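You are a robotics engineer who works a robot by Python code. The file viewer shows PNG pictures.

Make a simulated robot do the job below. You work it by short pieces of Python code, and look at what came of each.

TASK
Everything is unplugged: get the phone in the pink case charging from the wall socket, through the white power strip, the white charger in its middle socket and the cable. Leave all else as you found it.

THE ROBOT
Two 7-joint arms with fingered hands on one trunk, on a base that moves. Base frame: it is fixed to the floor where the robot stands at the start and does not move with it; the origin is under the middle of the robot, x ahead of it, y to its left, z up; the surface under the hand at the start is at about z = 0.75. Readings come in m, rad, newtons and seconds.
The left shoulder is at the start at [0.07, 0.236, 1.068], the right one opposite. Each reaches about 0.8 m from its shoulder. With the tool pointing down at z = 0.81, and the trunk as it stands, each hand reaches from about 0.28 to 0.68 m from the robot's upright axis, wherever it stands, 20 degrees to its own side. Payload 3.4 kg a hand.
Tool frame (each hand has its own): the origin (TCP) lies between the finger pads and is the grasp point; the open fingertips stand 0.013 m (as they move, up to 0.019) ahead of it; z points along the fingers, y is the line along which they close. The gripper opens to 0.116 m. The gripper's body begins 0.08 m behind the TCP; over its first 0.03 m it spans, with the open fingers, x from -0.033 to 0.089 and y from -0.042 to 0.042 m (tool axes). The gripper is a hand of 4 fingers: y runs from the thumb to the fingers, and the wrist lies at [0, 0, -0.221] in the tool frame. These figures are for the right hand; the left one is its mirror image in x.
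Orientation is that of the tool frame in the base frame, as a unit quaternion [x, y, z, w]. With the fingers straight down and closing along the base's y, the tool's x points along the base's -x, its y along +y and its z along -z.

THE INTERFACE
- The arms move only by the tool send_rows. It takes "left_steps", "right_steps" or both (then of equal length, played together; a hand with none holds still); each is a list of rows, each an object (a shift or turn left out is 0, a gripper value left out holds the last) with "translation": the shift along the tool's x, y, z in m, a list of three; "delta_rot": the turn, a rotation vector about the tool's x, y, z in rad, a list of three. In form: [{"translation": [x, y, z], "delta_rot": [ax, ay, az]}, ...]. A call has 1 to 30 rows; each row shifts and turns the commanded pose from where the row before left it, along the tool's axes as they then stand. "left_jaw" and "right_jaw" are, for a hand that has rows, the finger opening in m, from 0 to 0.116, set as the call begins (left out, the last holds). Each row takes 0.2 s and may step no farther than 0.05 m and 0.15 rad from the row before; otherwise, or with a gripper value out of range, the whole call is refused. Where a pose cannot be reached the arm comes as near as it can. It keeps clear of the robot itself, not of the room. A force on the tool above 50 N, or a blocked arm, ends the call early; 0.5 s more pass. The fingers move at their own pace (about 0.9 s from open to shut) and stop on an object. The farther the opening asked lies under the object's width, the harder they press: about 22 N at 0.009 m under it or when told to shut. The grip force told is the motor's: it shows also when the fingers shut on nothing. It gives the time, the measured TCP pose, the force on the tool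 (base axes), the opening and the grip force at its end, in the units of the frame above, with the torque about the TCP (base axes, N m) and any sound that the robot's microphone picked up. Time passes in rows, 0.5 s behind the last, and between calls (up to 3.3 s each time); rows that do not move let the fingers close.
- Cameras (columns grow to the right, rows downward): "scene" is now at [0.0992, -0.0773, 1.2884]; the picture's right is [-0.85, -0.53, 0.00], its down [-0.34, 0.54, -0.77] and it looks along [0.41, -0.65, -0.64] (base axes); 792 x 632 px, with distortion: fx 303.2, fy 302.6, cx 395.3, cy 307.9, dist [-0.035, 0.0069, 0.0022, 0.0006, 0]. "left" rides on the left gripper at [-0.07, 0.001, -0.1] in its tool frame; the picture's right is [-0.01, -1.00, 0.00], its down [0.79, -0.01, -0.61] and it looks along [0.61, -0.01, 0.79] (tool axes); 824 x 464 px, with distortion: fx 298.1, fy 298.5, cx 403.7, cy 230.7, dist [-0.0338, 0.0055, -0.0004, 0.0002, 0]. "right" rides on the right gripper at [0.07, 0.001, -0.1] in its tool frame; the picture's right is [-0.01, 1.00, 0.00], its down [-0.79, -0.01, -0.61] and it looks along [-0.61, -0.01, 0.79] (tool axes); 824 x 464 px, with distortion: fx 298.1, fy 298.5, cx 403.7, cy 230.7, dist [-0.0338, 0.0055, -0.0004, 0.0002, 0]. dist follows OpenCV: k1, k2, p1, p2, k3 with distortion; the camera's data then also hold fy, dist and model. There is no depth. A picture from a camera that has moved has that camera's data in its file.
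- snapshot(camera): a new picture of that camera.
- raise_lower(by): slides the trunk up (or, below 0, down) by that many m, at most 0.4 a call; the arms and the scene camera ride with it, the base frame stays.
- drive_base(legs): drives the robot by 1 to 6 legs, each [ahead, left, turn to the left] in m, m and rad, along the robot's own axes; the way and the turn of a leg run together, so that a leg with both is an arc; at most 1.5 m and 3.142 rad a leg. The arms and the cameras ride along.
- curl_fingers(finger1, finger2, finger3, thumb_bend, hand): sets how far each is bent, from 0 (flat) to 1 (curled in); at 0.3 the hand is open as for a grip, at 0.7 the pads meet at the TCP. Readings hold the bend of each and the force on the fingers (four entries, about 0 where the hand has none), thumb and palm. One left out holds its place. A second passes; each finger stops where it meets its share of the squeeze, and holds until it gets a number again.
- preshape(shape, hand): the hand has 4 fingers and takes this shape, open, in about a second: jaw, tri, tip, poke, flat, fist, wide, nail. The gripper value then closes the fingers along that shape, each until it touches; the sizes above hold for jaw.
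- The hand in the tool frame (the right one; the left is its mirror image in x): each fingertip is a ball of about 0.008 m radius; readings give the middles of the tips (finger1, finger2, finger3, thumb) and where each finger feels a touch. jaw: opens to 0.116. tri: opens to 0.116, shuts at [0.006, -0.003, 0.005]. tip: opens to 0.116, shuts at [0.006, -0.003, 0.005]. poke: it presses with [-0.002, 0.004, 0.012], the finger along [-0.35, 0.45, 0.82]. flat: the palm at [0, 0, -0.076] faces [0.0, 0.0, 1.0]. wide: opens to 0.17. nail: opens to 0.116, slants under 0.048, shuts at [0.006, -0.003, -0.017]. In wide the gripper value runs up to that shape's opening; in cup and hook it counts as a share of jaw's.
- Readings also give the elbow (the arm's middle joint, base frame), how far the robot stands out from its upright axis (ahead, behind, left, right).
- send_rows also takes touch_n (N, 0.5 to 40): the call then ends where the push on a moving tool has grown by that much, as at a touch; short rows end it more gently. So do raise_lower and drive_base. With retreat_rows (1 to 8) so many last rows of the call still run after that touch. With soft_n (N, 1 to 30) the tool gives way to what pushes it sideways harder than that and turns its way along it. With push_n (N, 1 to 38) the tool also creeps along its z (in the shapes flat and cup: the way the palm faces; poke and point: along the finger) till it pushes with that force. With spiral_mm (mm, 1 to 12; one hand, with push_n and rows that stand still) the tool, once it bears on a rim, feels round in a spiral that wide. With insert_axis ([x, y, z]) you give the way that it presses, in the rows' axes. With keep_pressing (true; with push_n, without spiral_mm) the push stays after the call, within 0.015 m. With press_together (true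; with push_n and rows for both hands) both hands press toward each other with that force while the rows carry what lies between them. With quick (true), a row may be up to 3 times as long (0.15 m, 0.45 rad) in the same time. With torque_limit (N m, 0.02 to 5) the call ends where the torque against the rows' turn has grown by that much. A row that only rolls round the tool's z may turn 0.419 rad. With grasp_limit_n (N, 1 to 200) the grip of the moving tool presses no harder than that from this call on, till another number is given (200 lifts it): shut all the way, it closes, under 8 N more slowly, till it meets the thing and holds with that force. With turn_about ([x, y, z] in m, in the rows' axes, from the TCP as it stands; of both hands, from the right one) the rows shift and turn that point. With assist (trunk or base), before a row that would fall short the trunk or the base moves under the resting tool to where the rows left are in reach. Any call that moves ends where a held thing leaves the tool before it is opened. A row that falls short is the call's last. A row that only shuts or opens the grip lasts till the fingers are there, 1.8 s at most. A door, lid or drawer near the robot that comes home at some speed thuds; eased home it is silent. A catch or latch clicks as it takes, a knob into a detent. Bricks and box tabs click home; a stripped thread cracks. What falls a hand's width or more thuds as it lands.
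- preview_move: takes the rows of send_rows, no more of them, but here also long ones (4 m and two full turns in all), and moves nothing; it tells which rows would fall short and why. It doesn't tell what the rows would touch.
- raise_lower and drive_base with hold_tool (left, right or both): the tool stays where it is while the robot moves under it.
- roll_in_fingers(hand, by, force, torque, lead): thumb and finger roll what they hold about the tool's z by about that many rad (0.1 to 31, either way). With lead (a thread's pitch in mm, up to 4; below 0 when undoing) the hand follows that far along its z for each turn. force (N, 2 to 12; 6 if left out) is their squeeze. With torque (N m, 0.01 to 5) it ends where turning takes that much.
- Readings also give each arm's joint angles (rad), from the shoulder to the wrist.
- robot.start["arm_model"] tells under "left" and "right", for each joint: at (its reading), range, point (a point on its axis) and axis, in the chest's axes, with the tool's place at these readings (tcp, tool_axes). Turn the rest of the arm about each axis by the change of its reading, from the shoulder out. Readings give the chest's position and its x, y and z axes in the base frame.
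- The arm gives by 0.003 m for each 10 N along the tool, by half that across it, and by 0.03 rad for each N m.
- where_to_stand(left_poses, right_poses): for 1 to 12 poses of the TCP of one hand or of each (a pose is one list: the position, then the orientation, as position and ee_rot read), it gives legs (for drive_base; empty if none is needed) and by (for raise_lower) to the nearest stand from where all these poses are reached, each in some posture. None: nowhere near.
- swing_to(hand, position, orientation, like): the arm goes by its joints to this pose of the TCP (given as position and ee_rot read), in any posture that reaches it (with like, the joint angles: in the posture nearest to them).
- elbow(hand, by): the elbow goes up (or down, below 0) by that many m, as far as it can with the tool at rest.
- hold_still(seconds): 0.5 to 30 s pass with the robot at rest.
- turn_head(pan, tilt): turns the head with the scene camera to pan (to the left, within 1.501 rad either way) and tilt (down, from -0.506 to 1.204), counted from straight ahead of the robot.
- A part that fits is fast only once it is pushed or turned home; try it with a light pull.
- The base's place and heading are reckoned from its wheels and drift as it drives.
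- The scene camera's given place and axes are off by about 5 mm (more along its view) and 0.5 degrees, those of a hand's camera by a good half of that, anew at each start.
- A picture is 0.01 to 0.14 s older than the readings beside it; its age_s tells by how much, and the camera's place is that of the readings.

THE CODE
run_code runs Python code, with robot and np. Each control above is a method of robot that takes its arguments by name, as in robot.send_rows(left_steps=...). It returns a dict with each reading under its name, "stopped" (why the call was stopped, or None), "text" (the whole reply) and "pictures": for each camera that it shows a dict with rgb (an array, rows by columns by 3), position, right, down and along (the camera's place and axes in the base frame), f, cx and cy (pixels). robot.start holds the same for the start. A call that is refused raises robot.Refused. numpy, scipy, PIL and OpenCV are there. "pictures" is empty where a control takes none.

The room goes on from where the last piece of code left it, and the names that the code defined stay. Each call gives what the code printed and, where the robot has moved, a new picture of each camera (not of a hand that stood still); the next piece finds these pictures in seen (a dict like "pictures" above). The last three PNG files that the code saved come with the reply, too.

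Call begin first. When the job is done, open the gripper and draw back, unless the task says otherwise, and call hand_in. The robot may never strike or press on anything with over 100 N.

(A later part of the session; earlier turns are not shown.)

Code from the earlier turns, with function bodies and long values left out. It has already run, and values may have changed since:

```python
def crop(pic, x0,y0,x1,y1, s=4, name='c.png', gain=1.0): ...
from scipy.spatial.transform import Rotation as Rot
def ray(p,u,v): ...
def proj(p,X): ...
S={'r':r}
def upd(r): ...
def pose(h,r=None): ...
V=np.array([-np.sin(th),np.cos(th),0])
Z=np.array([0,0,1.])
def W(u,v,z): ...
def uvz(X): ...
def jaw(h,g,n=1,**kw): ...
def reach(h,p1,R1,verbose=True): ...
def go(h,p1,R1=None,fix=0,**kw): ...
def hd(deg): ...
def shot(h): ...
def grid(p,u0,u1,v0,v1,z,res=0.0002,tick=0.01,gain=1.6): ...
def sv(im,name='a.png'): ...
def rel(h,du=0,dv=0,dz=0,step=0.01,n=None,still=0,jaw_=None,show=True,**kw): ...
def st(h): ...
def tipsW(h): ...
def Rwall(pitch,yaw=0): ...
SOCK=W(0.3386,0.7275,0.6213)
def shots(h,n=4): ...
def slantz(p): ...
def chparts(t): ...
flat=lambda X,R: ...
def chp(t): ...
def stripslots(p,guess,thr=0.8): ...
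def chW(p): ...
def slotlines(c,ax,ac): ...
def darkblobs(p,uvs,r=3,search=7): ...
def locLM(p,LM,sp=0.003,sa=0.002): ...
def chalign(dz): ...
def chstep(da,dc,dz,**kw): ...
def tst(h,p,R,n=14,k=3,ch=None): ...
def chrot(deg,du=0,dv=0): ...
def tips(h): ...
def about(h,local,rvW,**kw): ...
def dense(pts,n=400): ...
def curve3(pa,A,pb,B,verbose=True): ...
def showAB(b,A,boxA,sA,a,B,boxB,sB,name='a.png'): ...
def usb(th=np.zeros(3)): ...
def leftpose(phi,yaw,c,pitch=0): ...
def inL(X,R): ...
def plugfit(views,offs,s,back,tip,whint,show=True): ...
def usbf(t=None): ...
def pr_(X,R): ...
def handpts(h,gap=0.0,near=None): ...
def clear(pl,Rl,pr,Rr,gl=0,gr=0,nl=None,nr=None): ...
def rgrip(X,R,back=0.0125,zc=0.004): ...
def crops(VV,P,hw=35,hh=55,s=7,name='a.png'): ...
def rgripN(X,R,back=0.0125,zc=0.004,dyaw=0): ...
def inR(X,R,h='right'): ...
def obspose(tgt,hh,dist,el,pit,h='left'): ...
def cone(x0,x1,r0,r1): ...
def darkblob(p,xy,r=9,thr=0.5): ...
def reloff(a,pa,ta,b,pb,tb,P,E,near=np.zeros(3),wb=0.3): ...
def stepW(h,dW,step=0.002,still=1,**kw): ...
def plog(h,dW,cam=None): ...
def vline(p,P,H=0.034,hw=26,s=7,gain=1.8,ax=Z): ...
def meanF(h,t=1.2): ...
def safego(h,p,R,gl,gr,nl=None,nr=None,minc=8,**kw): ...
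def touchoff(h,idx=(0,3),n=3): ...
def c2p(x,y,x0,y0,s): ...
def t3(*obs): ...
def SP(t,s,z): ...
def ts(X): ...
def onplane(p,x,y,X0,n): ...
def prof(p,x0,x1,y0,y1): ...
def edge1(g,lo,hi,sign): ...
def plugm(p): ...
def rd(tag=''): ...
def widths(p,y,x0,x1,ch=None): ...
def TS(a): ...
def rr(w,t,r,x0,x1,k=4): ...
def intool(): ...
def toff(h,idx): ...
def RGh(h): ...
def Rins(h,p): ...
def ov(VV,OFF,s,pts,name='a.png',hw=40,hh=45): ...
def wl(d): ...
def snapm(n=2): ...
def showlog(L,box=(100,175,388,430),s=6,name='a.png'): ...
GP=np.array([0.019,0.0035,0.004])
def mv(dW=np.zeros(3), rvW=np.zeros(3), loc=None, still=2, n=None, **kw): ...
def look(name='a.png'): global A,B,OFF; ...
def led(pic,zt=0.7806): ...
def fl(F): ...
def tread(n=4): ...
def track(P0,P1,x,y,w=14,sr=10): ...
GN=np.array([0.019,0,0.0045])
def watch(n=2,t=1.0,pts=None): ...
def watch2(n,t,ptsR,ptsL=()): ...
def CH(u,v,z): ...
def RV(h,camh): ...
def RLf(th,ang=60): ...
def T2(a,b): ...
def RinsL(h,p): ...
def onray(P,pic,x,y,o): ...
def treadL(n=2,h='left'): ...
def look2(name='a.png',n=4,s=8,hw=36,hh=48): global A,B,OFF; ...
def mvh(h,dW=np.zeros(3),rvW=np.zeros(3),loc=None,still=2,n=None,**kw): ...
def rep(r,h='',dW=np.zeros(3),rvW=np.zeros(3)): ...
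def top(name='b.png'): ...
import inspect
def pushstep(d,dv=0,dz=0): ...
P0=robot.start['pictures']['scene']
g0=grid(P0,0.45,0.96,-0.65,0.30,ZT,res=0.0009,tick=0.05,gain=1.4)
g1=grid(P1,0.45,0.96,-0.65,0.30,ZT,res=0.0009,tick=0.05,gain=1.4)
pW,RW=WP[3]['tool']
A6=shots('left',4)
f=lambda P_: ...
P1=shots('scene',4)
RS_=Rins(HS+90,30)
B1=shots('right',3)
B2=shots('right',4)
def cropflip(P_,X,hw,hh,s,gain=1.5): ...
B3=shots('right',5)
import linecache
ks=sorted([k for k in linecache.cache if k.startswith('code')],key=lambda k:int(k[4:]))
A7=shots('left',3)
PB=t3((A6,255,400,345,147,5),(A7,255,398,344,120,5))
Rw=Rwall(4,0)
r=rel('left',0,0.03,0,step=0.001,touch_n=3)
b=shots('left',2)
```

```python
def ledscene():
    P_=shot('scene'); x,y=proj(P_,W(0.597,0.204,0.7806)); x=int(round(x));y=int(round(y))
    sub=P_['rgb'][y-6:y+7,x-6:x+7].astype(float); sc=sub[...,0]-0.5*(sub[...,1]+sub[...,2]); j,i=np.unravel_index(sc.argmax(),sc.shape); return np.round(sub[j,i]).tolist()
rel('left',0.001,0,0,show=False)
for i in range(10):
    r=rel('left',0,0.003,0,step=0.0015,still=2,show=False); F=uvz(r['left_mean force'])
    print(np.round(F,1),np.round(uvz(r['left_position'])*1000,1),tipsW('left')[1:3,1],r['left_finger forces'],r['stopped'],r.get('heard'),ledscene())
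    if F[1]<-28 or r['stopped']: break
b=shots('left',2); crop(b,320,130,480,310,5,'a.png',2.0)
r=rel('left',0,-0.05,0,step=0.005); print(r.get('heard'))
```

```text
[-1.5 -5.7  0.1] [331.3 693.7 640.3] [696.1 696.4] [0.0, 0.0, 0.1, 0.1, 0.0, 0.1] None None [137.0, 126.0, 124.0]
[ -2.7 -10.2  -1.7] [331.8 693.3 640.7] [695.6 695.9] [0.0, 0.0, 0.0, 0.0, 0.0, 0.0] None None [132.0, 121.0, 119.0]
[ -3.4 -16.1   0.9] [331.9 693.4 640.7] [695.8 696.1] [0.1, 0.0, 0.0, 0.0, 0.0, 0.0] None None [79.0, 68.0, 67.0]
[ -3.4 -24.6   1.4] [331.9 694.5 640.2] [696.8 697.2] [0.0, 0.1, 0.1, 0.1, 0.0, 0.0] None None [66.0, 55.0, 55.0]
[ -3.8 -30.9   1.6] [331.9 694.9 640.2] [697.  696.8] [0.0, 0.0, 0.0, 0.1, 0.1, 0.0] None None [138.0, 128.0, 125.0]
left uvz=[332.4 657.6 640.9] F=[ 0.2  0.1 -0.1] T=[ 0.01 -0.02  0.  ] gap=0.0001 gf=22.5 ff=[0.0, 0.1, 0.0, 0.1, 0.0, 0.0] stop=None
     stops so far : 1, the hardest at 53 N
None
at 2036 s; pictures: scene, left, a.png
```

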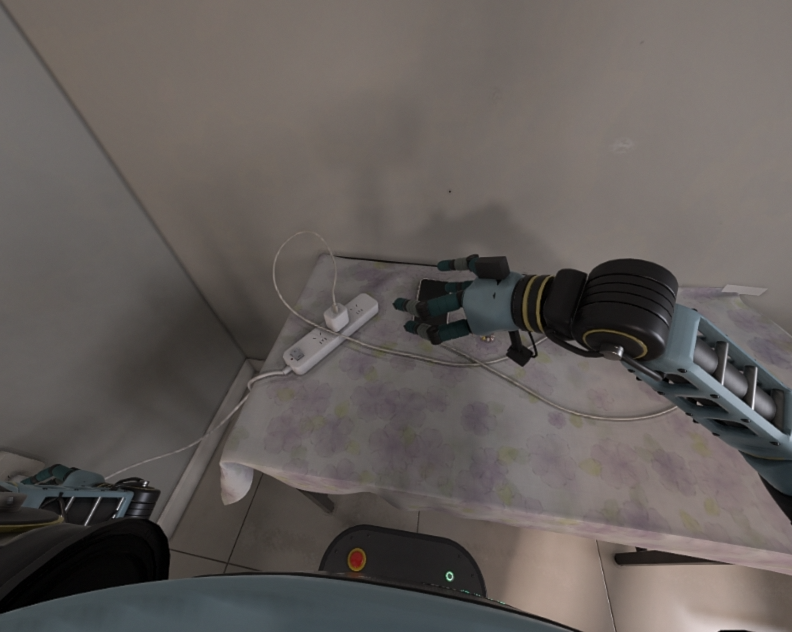

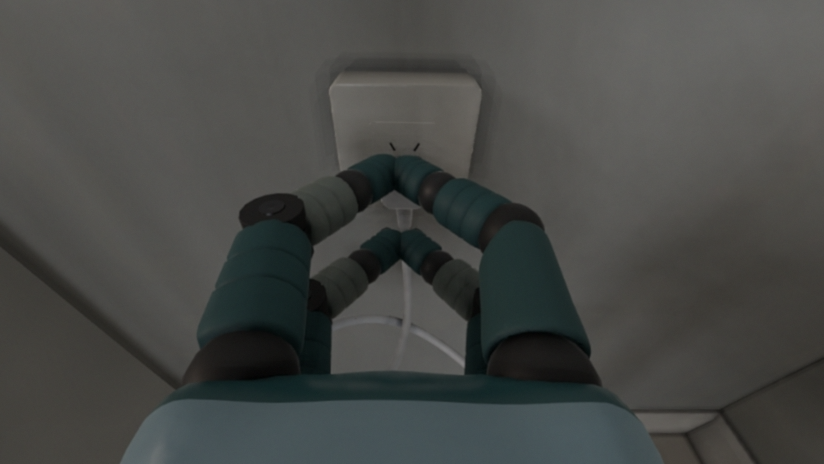

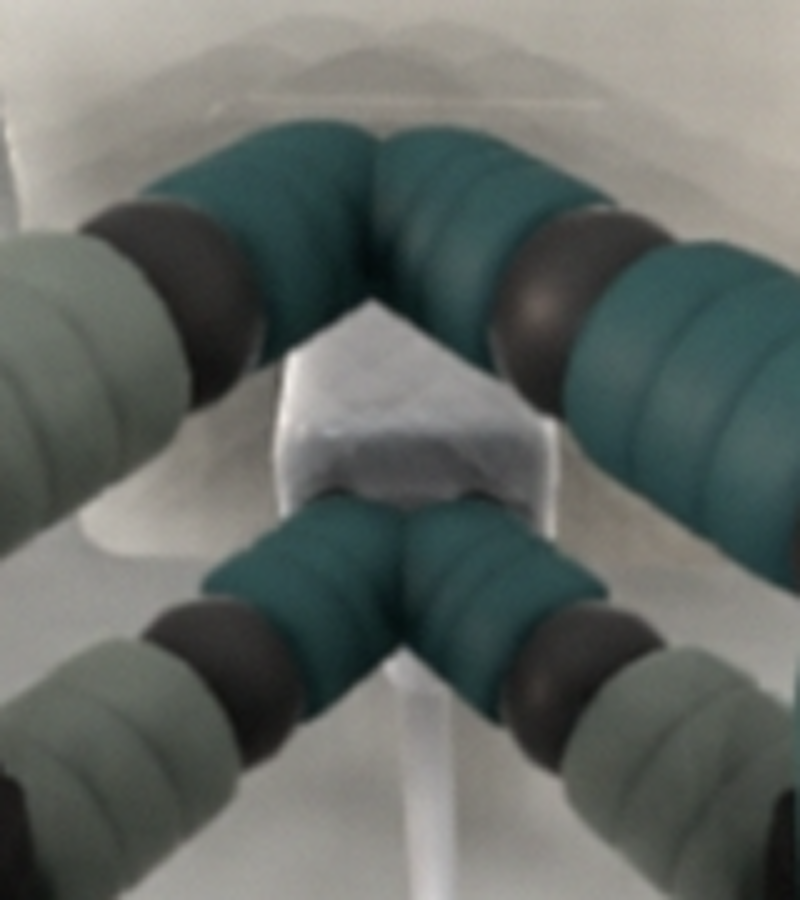

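```python
r=jaw('left',0.116,n=3)
go('left',W(0.335,0.655,0.66),Rwall(12,0),step=0.008)
A8=shots('left',3)
go('left',W(0.339,0.63,0.72),Rwall(20,0),step=0.012)
r=upd(robot.raise_lower(by=0.15,hold_tool='both')); print(r['stopped'],np.round(uvz(np.array(r['chest position'])),3))
go('left',W(0.39,0.48,0.85),RW,step=0.02); st('right')
crops([A7,A8],PB+V*0.01,60,70,5,name='a.png')
print(S['r']['left_joint angles'],S['r']['right_joint angles'])
```

```text
left at [0.335  0.6544 0.6592] err mm [ 0.  -0.6 -0.8] ang [0.007 0.003 0.001] F [-0.8, 0.1, 0.1] stop None
left at [0.3395 0.6302 0.7199] err mm [ 0.5  0.2 -0.1] ang [ 0.003  0.003 -0.001] F [0.1, 0.4, -1.0] stop None
None [ 0.194 -0.047  1.218]
left at [0.3913 0.4814 0.8514] err mm [1.3 1.4 1.4] ang [0.003 0.001 0.002] F [-0.2, 0.4, -0.6] stop None
right uvz=[618.9 -41.6 970.8] F=[-0.6 -0.5  0.2] T=[-0.01 -0.    0.  ] gap=0.0808 gf=0.1 ff=[0.0, 0.0, 0.1, 0.0, 0.0, 0.1] stop=None
     stops so far : 1, the hardest at 53 N
[(334, 118), (337, 119)] panel 600
[0.333, 1.728, -1.391, 2.325, 0.346, -1.501, -1.977] [0.471, 0.834, -0.955, 2.264, -2.452, 0.702, 1.772]
at 2046 s; pictures: scene, left, a.png
```

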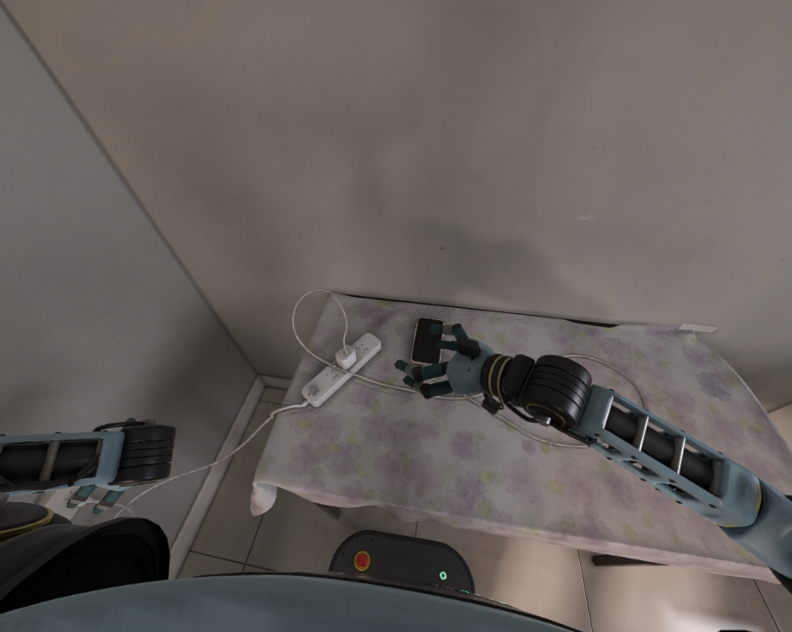

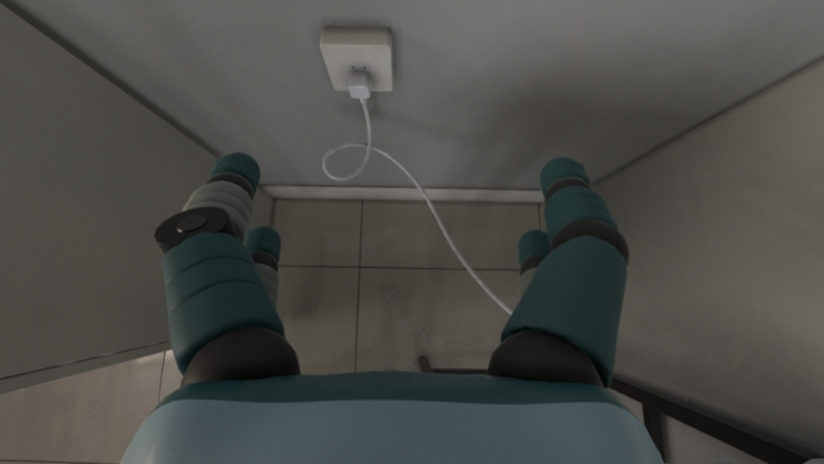

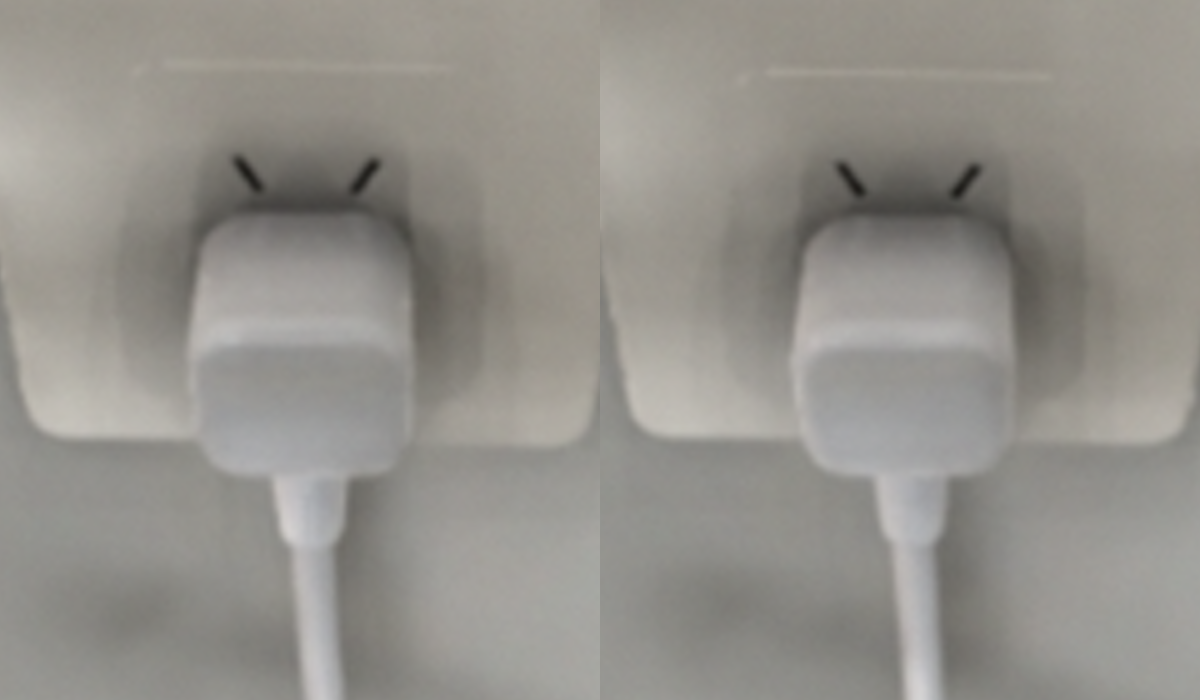

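```python
ims=[cropflip(P_,W(0.607,0.198,0.783),45,30,8) for P_ in (B1,B2,B3)]
sv(np.ascontiguousarray(np.vstack(ims)),'b.png')
OFF=crops([B1,B2,B3,P1],W(0.695,0.137,0.82),36,45,5,name='a.png')
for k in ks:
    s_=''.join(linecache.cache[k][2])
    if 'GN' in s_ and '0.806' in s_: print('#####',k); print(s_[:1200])
```

```text
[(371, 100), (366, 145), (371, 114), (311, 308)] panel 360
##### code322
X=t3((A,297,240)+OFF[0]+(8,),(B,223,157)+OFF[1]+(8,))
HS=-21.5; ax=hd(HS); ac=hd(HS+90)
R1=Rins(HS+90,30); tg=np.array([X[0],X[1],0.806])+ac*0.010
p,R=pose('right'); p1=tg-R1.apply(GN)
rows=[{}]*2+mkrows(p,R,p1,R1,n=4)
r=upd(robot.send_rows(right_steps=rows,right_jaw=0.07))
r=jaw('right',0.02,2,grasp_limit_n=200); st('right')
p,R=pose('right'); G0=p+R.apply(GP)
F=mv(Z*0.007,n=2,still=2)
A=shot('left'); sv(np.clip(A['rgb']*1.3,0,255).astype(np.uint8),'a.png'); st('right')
at 2046 s; pictures: b.png, a.png
```

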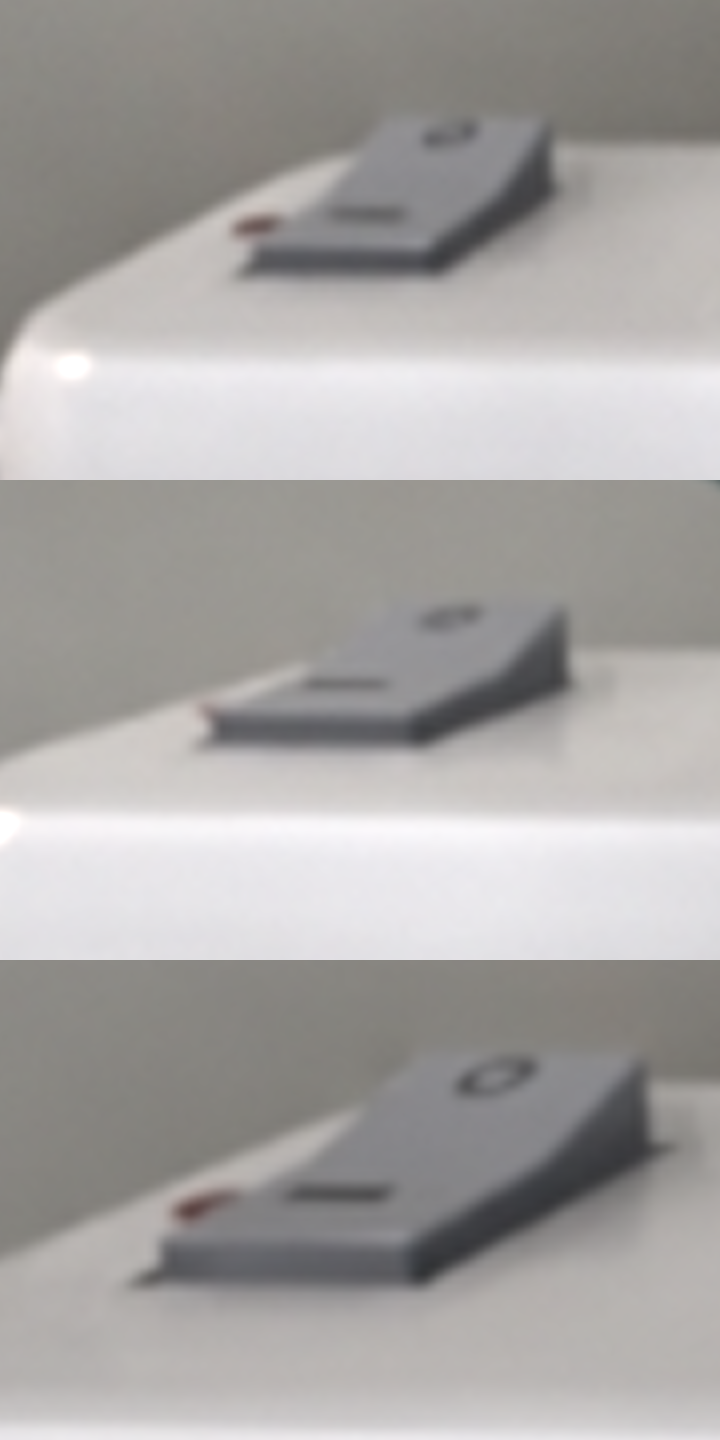

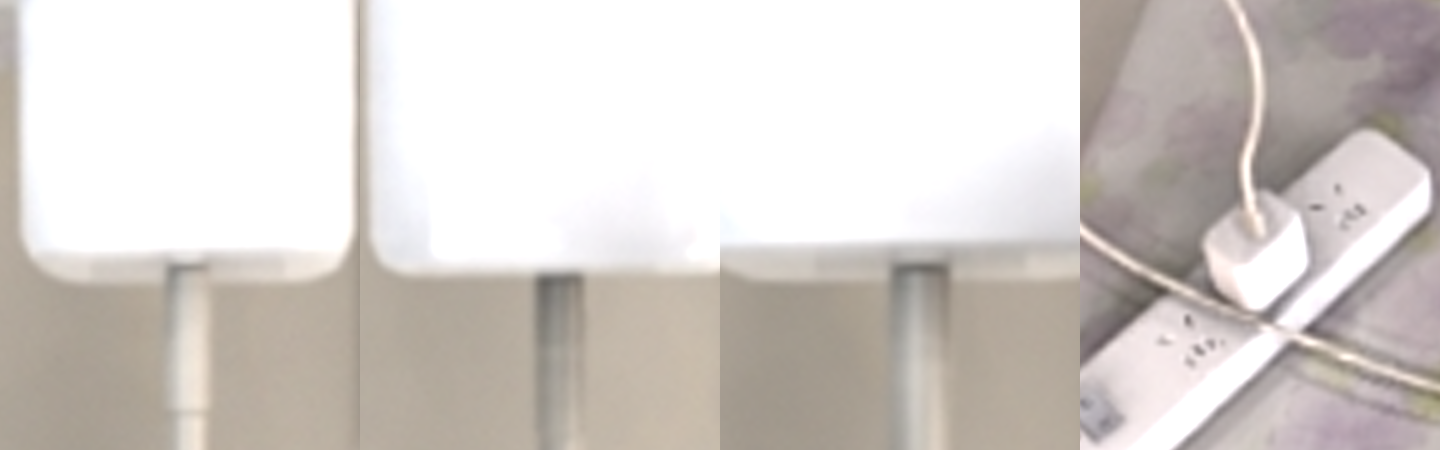

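```python
X=t3((B1,188,264)+OFF[0]+(5,),(B3,200,263)+OFF[2]+(5,),(P1,178,228)+OFF[3]+(5,))
i=ks.index('code322')
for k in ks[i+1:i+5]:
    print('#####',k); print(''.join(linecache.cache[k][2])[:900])
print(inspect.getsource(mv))
```

```text
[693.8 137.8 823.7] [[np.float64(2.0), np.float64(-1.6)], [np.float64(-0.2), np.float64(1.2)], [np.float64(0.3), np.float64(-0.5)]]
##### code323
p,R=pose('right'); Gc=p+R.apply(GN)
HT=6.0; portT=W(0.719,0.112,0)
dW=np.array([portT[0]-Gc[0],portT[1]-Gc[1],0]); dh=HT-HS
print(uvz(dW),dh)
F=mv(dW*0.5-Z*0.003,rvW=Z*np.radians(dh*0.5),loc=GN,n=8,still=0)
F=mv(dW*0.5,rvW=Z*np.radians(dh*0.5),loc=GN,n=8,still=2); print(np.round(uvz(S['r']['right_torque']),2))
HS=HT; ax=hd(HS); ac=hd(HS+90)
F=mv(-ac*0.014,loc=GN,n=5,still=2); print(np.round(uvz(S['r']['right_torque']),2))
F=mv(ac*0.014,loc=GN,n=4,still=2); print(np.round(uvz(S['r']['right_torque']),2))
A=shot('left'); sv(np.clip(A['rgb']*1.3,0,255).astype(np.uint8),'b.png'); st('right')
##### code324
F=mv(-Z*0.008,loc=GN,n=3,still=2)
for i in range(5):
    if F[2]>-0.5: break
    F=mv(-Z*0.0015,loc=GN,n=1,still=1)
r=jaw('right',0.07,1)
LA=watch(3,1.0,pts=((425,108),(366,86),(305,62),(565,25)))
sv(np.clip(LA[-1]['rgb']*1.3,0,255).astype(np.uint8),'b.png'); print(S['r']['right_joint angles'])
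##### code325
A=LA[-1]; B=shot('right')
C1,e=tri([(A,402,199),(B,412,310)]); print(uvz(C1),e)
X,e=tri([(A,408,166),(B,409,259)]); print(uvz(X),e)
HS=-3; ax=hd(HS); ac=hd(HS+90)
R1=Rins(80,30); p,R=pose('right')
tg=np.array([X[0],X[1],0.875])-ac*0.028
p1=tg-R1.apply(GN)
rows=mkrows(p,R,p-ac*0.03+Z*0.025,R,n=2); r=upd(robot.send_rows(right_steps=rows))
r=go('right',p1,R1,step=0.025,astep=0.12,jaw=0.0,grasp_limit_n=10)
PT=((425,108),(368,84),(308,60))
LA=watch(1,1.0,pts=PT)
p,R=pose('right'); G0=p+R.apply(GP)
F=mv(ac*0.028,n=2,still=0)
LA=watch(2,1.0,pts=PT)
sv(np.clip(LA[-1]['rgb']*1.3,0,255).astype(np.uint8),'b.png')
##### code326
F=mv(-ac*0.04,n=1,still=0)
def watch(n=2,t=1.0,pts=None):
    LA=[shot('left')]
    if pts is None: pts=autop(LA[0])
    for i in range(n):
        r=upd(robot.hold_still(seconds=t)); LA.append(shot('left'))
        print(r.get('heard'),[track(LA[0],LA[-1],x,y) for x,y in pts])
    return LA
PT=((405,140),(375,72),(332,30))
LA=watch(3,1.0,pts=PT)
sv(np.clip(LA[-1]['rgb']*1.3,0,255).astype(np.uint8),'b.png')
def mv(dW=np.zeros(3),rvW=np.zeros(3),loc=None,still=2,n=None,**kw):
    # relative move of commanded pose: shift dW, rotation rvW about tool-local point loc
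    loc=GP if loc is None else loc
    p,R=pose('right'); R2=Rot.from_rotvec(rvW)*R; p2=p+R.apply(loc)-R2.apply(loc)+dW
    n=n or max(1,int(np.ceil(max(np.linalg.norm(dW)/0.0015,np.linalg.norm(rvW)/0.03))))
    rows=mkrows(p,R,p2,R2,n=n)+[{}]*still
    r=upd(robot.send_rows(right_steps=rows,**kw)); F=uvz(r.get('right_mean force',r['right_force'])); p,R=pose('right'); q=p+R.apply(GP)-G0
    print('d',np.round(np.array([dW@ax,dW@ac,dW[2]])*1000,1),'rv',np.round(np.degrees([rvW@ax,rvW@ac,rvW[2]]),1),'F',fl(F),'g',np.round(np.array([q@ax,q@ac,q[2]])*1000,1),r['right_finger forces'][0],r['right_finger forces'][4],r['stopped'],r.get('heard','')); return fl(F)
at 2046 s; pictures: none, as the robot has not moved
```

```python
HS=-32; ax=hd(HS); ac=hd(HS+90)
CC0=X+ac*0.003
cab=np.array([c2p(x,y,311,308,5) for x,y in [(0,228),(50,262),(100,292),(150,316),(200,334),(260,357),(360,390)]])
def d2(pt):
    ds=[]
    for a,b in zip(cab[:-1],cab[1:]):
        t=np.clip((pt-a)@(b-a)/((b-a)@(b-a)),0,1); ds.append(np.linalg.norm(a+t*(b-a)-pt))
    return min(ds)
for px in [(441,5),(452,35),(463,62),(471,90),(475,115),(477,140),(473,170)]:
    o,d=ray(B3,*px); ts=np.linspace(0.05,0.3,500); e=[d2(np.array(proj(P1,o+d*t))) for t in ts]; Y=o+d*ts[int(np.argmin(e))]
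    q=Y-CC0; print(px,np.round([q@ax*1000,q@ac*1000,Y[2]*1000],1),round(min(e),1))
```

```text
(441, 5) [-17.8  31.9 732.1] 0.0
(452, 35) [-24.8  37.6 745.2] 0.0
(463, 62) [-30.8  35.  761.2] 0.0
(471, 90) [-36.9  41.  774.8] 0.0
(475, 115) [-43.   57.  785.2] 0.0
(477, 140) [-49.3  77.6 797.6] 0.1
(473, 170) [-44.8  68.4 819.7] 4.6
at 2046 s; pictures: none, as the robot has not moved
```

```python
go('left',W(0.50,0.26,0.89),RV('left',147),step=0.02,astep=0.1)
R1=Rins(HS+90,30); tg=np.array([CC0[0],CC0[1],0.808])+ac*0.006
go('right',tg-R1.apply(GN)-ac*0.06+Z*0.04,R1,step=0.012,jaw=0.07)
go('right',tg-R1.apply(GN)-ac*0.015+Z*0.012,R1,step=0.006,touch_n=3)
A=shots('left',2); B=shots('right',2); print(S['r']['right_joint angles'])
```

```text
left at [0.5024 0.2598 0.8901] err mm [ 2.4 -0.2  0.1] ang [-0.002 -0.005 -0.008] F [0.0, -0.7, -1.1] stop None
right at [0.6717 0.1005 0.8655] err mm [ 2.   1.2 -1.2] ang [-0.001 -0.002 -0.003] F [0.6, -0.3, -1.6] stop None
right at [0.6928 0.1382 0.8388] err mm [-0.7  0.7  0.1] ang [-0.     0.004  0.008] F [0.0, -0.6, 0.3] stop None
[0.572, 0.075, -1.148, 1.304, -2.649, 0.461, 1.642]
at 2055 s; pictures: scene, right, left
```

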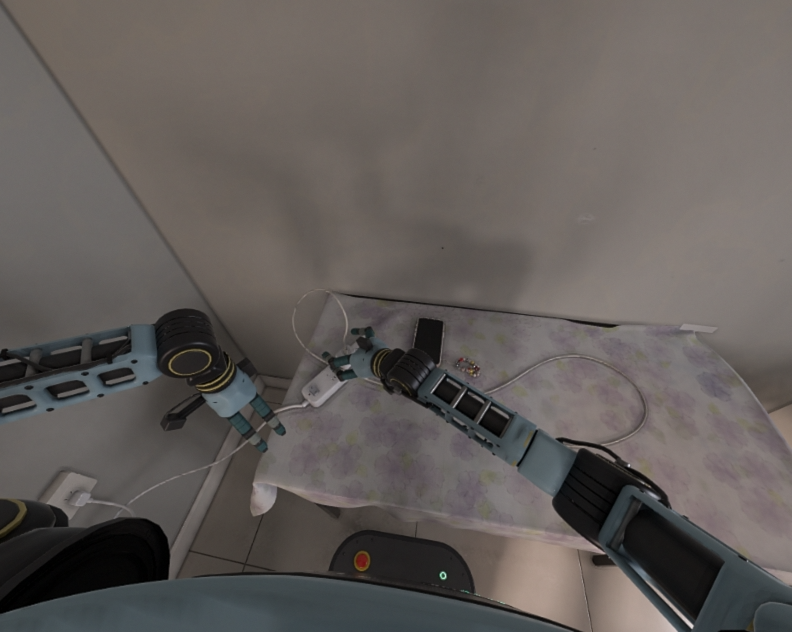

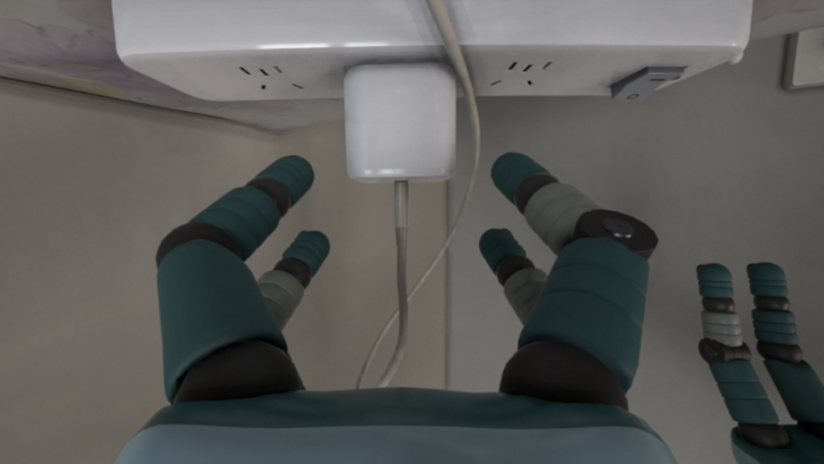

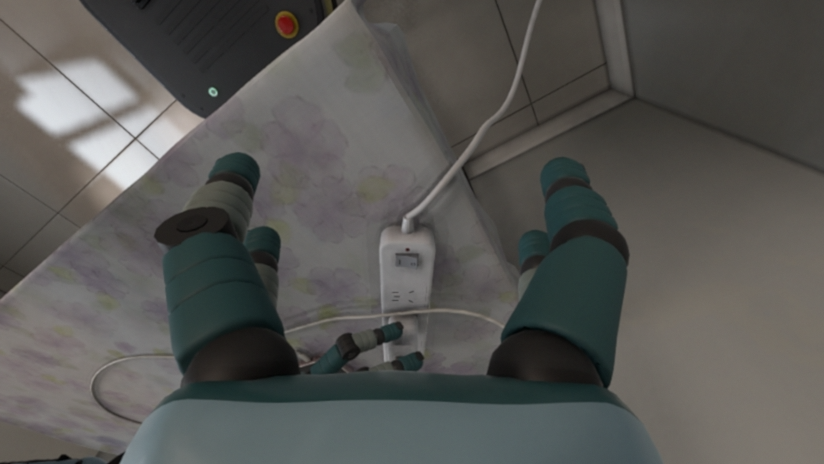

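```python
go('right',tg-R1.apply(GN),R1,step=0.005)
r=jaw('right',0.046,2,grasp_limit_n=200)
r=jaw('right',0.02,2,grasp_limit_n=200); st('right')
p,R=pose('right'); G0=p+R.apply(GP)
F=mv(Z*0.007,n=2,still=2)
A=shots('left',2); st('right')
crop(A,300,180,520,380,s=4,name='a.png',gain=1.5)
print(reach('right',W(0.725,0.13,0.835),Rins(96,30)))
```

```text
right at [0.7026 0.1497 0.8262] err mm [ 1.1 -0.4 -0.5] ang [-0.004 -0.001 -0.002] F [0.4, -0.9, 0.4] stop None
right uvz=[702.9 149.7 825.9] F=[0.1 0.  0. ] T=[ 0.04  0.06 -0.02] gap=0.0316 gf=21.8 ff=[22.9, 0.0, 0.0, 0.0, 23.8, 0.0] stop=None
     right_touch : [[0.0192, 0.022, 0.0035], None, None, [0.0176, -0.0212, 0.0044]]
     stops so far : 1, the hardest at 53 N
d [0. 0. 7.] rv [0. 0. 0.] F [-0.1  0.3 -3.8] g [-2.3 -0.6  7.3] 23.4 23.8 None 
right uvz=[700.5 150.4 833.2] F=[ 0.1  0.3 -3.8] T=[-0.02 -0.08  0.  ] gap=0.0313 gf=22.3 ff=[23.4, 0.1, 0.0, 0.1, 23.8, 0.0] stop=None
     right_touch : [[0.0187, 0.0224, 0.0043], None, None, [0.0183, -0.0212, 0.0039]]
     stops so far : 1, the hardest at 53 N
UNREACH right hand would fall short: row 12 (row 12: the arm is stretched; short by 0.004 m and 0.052 rad; the last pose is in reach with the trunk moved by -0.05 m; with assist the robot looks for a place from which the rows are in reach)
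False
at 2060 s; pictures: scene, right, a.png
```

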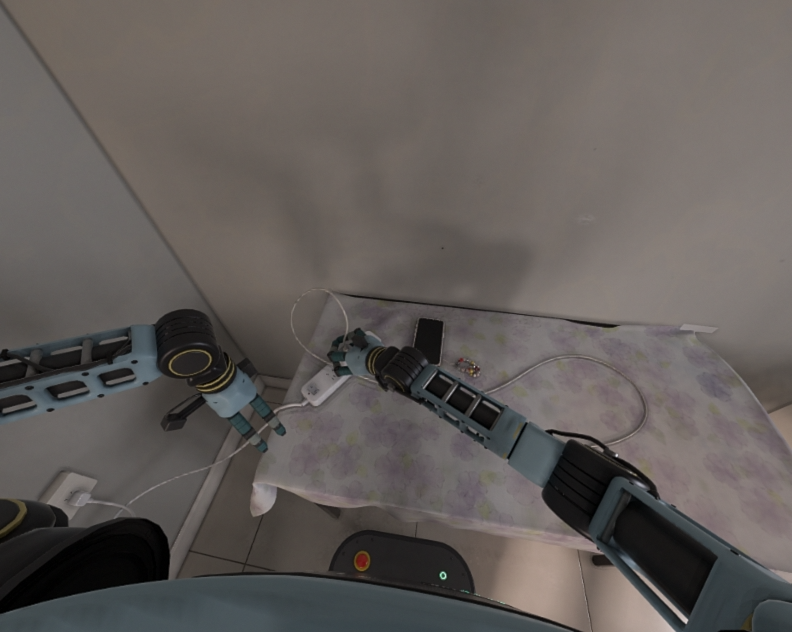

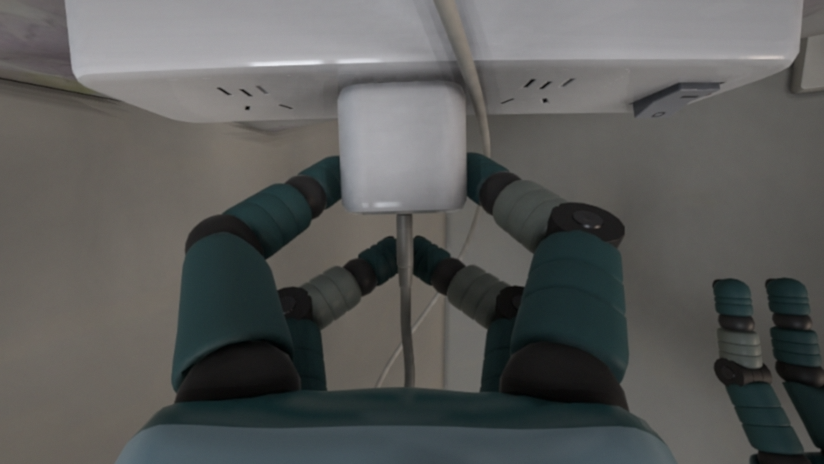

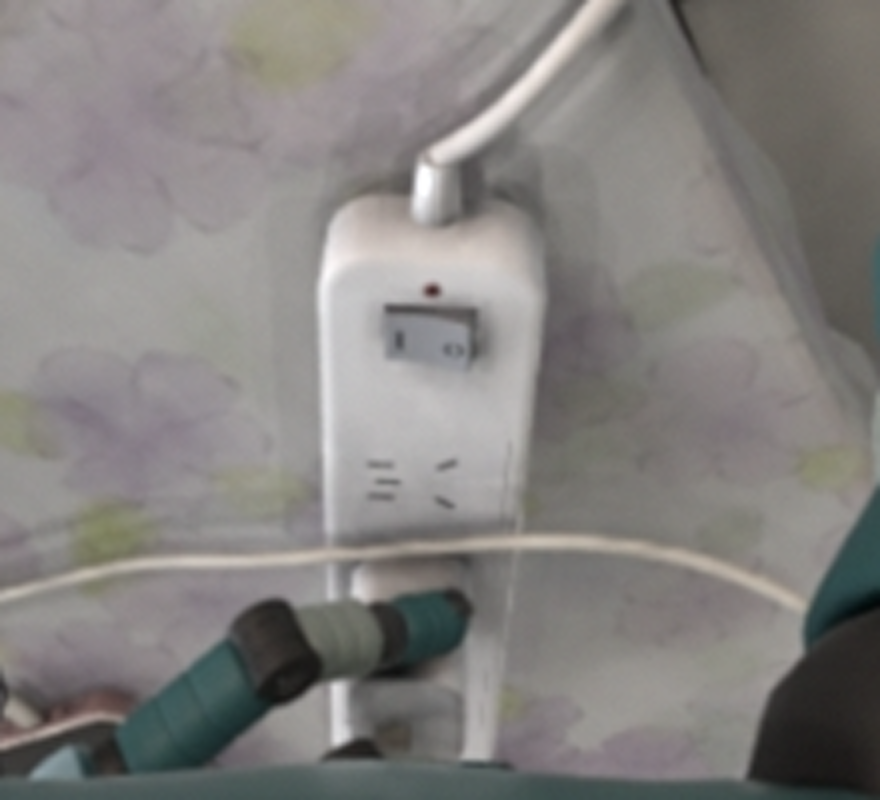

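```python
r=upd(robot.raise_lower(by=-0.04,hold_tool='both')); st('right')
p,R=pose('right'); Gc=p+R.apply(GN)
HT=5.0; GT=W(0.714,0.120,0)
dW=np.array([GT[0]-Gc[0],GT[1]-Gc[1],0]); dh=HT-HS
R2=Rot.from_rotvec(Z*np.radians(dh))*R; ok=reach('right',Gc+dW-R2.apply(GN),R2); print(uvz(dW),dh,ok)
if ok:
    F=mv(dW*0.5-Z*0.002,rvW=Z*np.radians(dh*0.5),loc=GN,n=10,still=2); print(np.round(uvz(S['r']['right_torque']),2))
    A=shot('left')
```

```text
right uvz=[700.7 149.7 834.7] F=[-0.9  0.4 -3.5] T=[ 0.01 -0.08 -0.01] gap=0.0312 gf=22.0 ff=[23.4, 0.0, 0.0, 0.1, 23.7, 0.0] stop=None
     right_touch : [[0.0193, 0.0215, 0.0043], None, None, [0.0181, -0.0215, 0.0039]]
     stops so far : 1, the hardest at 53 N
[ 0.0162 -0.025   0.    ] 37.0 True
d [13.5 -6.3 -2. ] rv [ 0.   0.  18.5] F [-0.6  1.  -2.6] g [11.4 -7.1  4.4] 24.9 23.5 None 
[ 0.04 -0.04 -0.14]
at 2064 s; pictures: scene, right
```

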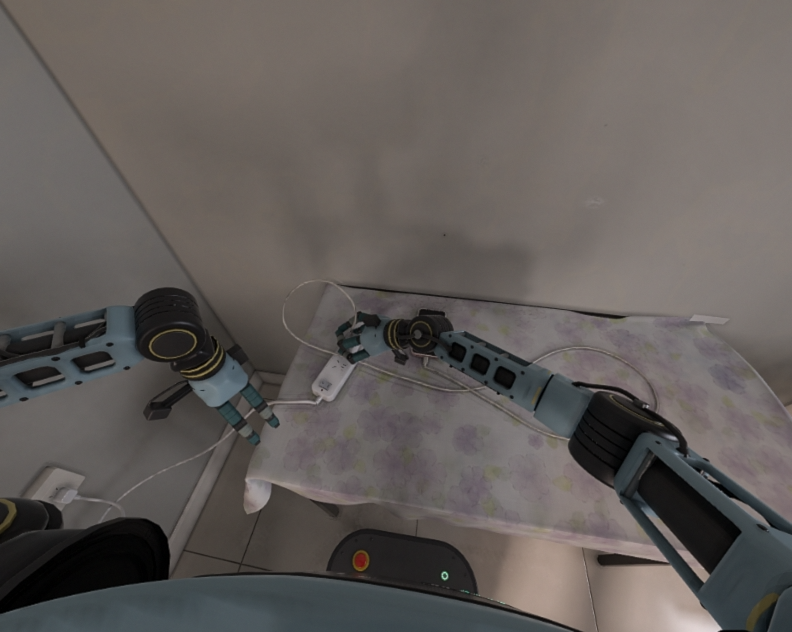

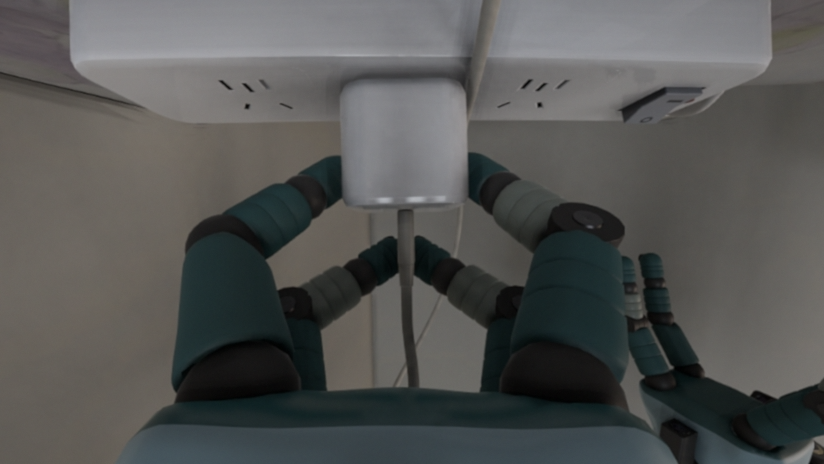

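```python
F=mv(dW*0.5,rvW=Z*np.radians(dh*0.5),loc=GN,n=10,still=2); print(np.round(uvz(S['r']['right_torque']),2))
HS=HT; ax=hd(HS); ac=hd(HS+90)
F=mv(-ac*0.014,loc=GN,n=5,still=2); print(np.round(uvz(S['r']['right_torque']),2))
F=mv(ac*0.014,loc=GN,n=4,still=2); print(np.round(uvz(S['r']['right_torque']),2))
A=shots('left',2); st('right'); print(S['r']['right_joint angles'])
sv(np.clip(A['rgb']*1.3,0,255).astype(np.uint8),'b.png')
```

```text
d [13.5 -6.3  0. ] rv [ 0.   0.  18.5] F [-0.9  1.1 -3.1] g [ 26.1 -13.8   5.4] 24.3 22.7 None 
[ 0.1  -0.02 -0.14]
d [  0. -14.  -0.] rv [0. 0. 0.] F [ 0.   1.  -2.4] g [ 11.9 -41.5   5.8] 24.2 22.6 None 
[ 0.06 -0.04 -0.21]
d [-0. 14.  0.] rv [0. 0. 0.] F [ 0.   0.7 -3.1] g [ 12.2 -29.2   5.9] 24.1 22.7 None 
[ 0.05 -0.04 -0.11]
right uvz=[714.3 124.6 831.8] F=[-0.   0.7 -3.1] T=[ 0.05 -0.04 -0.11] gap=0.0306 gf=22.0 ff=[24.1, 0.1, 0.0, 0.0, 22.7, 0.0] stop=None
     right_touch : [[0.0189, 0.0221, 0.0037], None, None, [0.0197, -0.0212, 0.003]]
     stops so far : 1, the hardest at 53 N
[0.932, -0.07, -1.117, 0.681, -1.25, 0.937, 0.105]
at 2070 s; pictures: scene, right, b.png
```

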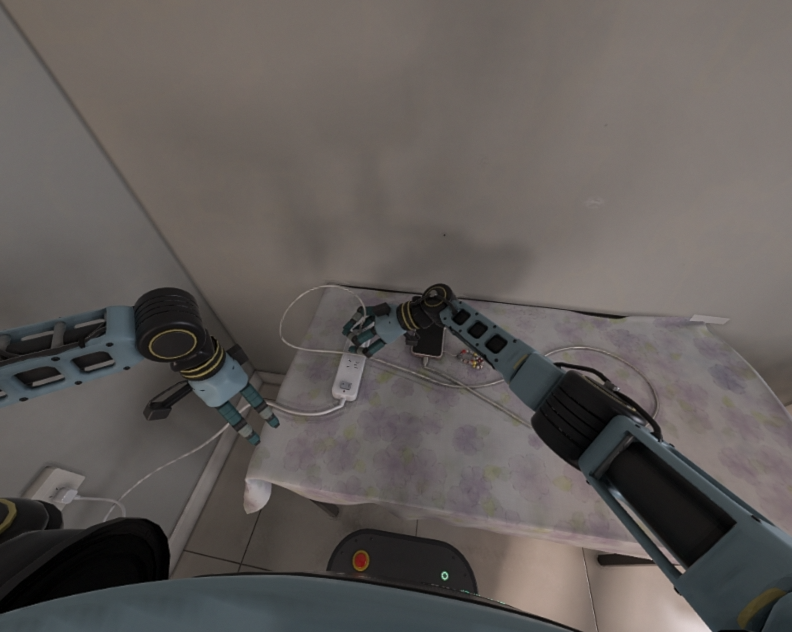

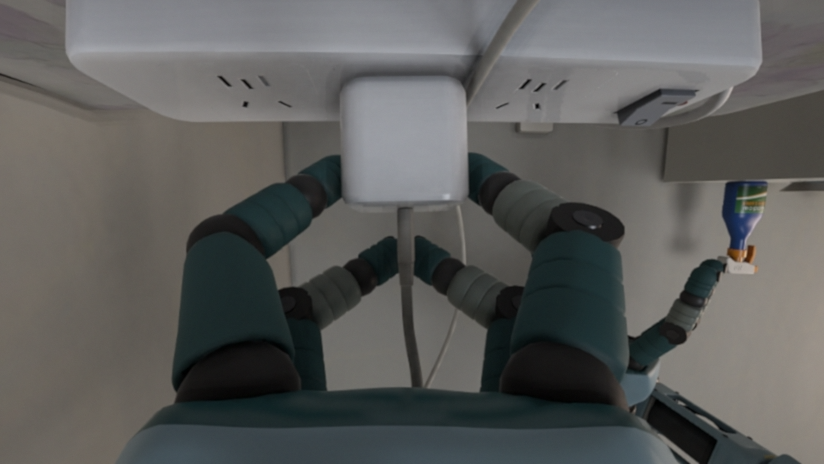

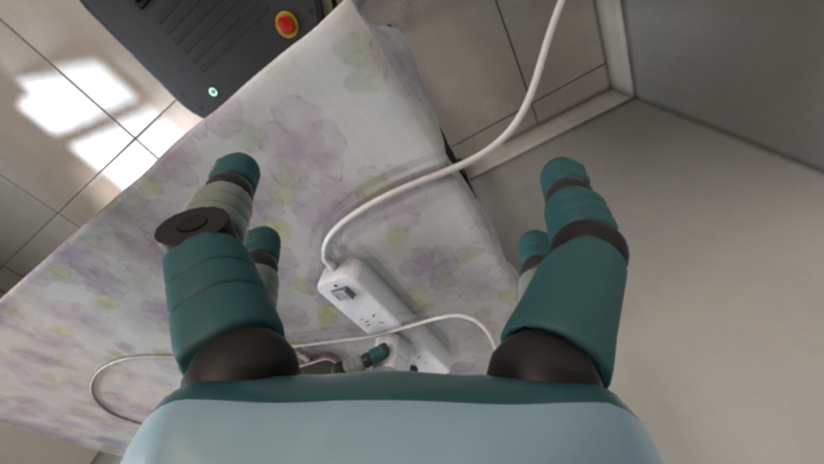

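```python
F=mv(-Z*0.005,loc=GN,n=3,still=2)
for i in range(6):
    if F[2]>-0.5: break
    F=mv(-Z*0.0015,loc=GN,n=1,still=2)
print(np.round(uvz(S['r']['right_torque']),2))
F=mv(ac*0.002,rvW=-Z*np.radians(1.5),loc=GN,n=2,still=2); print(np.round(uvz(S['r']['right_torque']),2))
Aref=shot('left')
r=jaw('right',0.07,3)
print([track(Aref,shot('left'),x,y,sr=25) for x,y in ((340,290),(425,360))])
LA=watch(3,1.5,pts=((340,290),(425,360),(370,322)))
sv(np.clip(LA[-1]['rgb']*1.3,0,255).astype(np.uint8),'b.png')
```

```text
d [ 0.  0. -5.] rv [0. 0. 0.] F [-0.1  1.8  0.8] g [ 10.8 -27.7   4.3] 24.4 22.8 None 
[-0.    0.04 -0.09]
d [-0.  2.  0.] rv [ 0.   0.  -1.5] F [0.1 1.8 1.5] g [ 11.4 -27.3   0.8] 23.8 22.5 None 
[ 0.02 -0.04 -0.07]
[[8.0, -4.5], [22.0, -25.0]]
None [[0.0, 0.0], [0.0, 0.0], [0.0, 0.0]]
None [[0.0, 0.0], [0.0, 0.0], [0.0, 0.0]]
None [[0.0, 0.0], [0.0, 0.0], [0.0, 0.0]]
at 2079 s; pictures: scene, right, b.png
```

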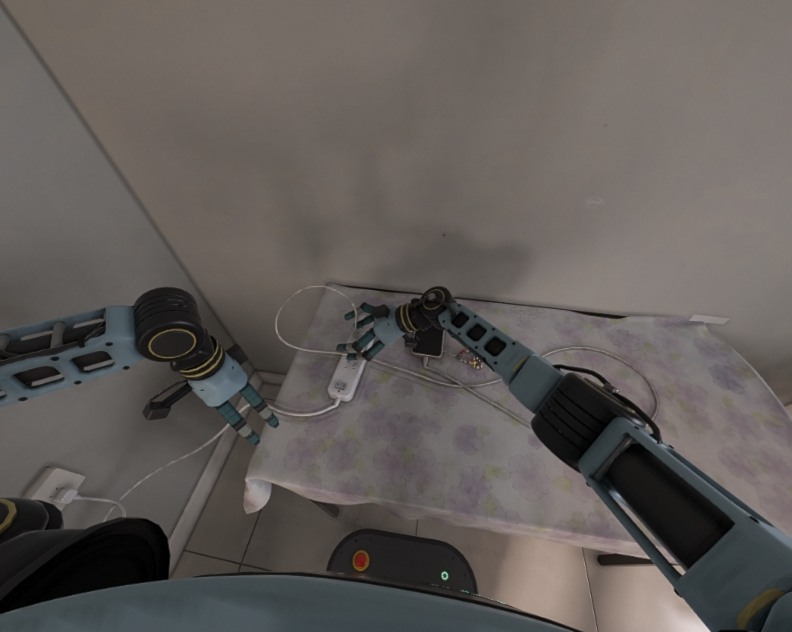

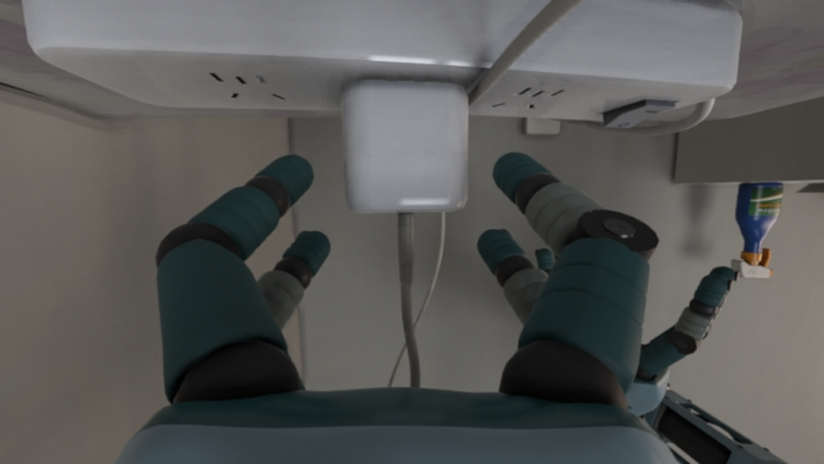

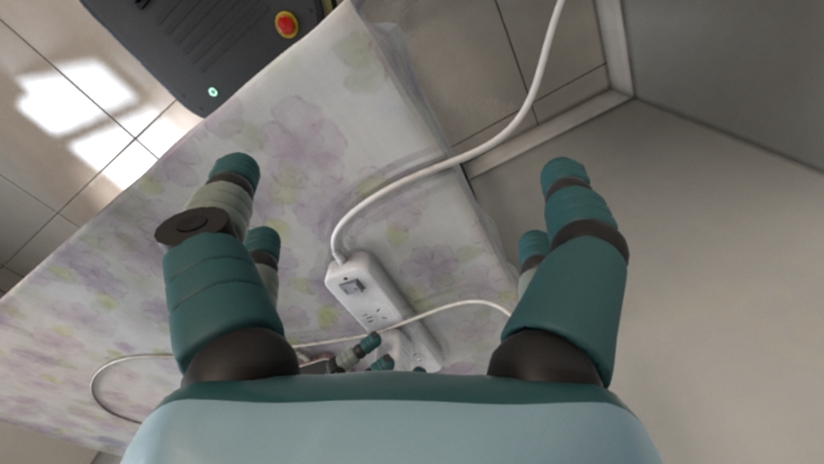

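```python
p,R=pose('right')
go('right',p-ac*0.035+Z*0.02,R,step=0.005)
B4=shots('right',3)
go('right',W(0.66,-0.06,0.93),Rins(75,30),step=0.012)
go('right',W(0.58,-0.16,0.95),Rins(50,30),step=0.02)
P1=shots('scene',4)
g0=grid(P0,0.55,0.92,-0.25,0.30,0.7806,res=0.0008,tick=0.05,gain=1.5); g1=grid(P1,0.55,0.92,-0.25,0.30,0.7806,res=0.0008,tick=0.05,gain=1.5)
sv(np.vstack([g0,g1]),'a.png')
```

```text
right at [0.7168 0.0924 0.8482] err mm [0.3 1.3 1.6] ang [0. 0. 0.] F [0.5, 0.0, 0.4] stop None
right at [ 0.658  -0.0612  0.9287] err mm [-2.  -1.2 -1.3] ang [ 0.005 -0.    -0.004] F [0.1, 0.0, 0.3] stop None
UNREACH right hand would fall short: row 12 (row 12: joint 4 at its end (1 is at the shoulder); short by 0.009 m and 0.035 rad; the last pose is in reach with the trunk moved by 0.05 m; with assist the robot looks for a place from which the rows are in reach)
Traceback (most recent call last):
  File "code421", line 5, in <module>
    go('right',W(0.58,-0.16,0.95),Rins(50,30),step=0.02)
    ~~^^^^^^^^^^^^^^^^^^^^^^^^^^^^^^^^^^^^^^^^^^^^^^^^^^
  File "code17", line 10, in go
    if not reach(h,p1,R1): raise RuntimeError('unreachable')
                           ^^^^^^^^^^^^^^^^^^^^^^^^^^^^^^^^^
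RuntimeError: unreachable
at 2086 s; pictures: scene, right
```

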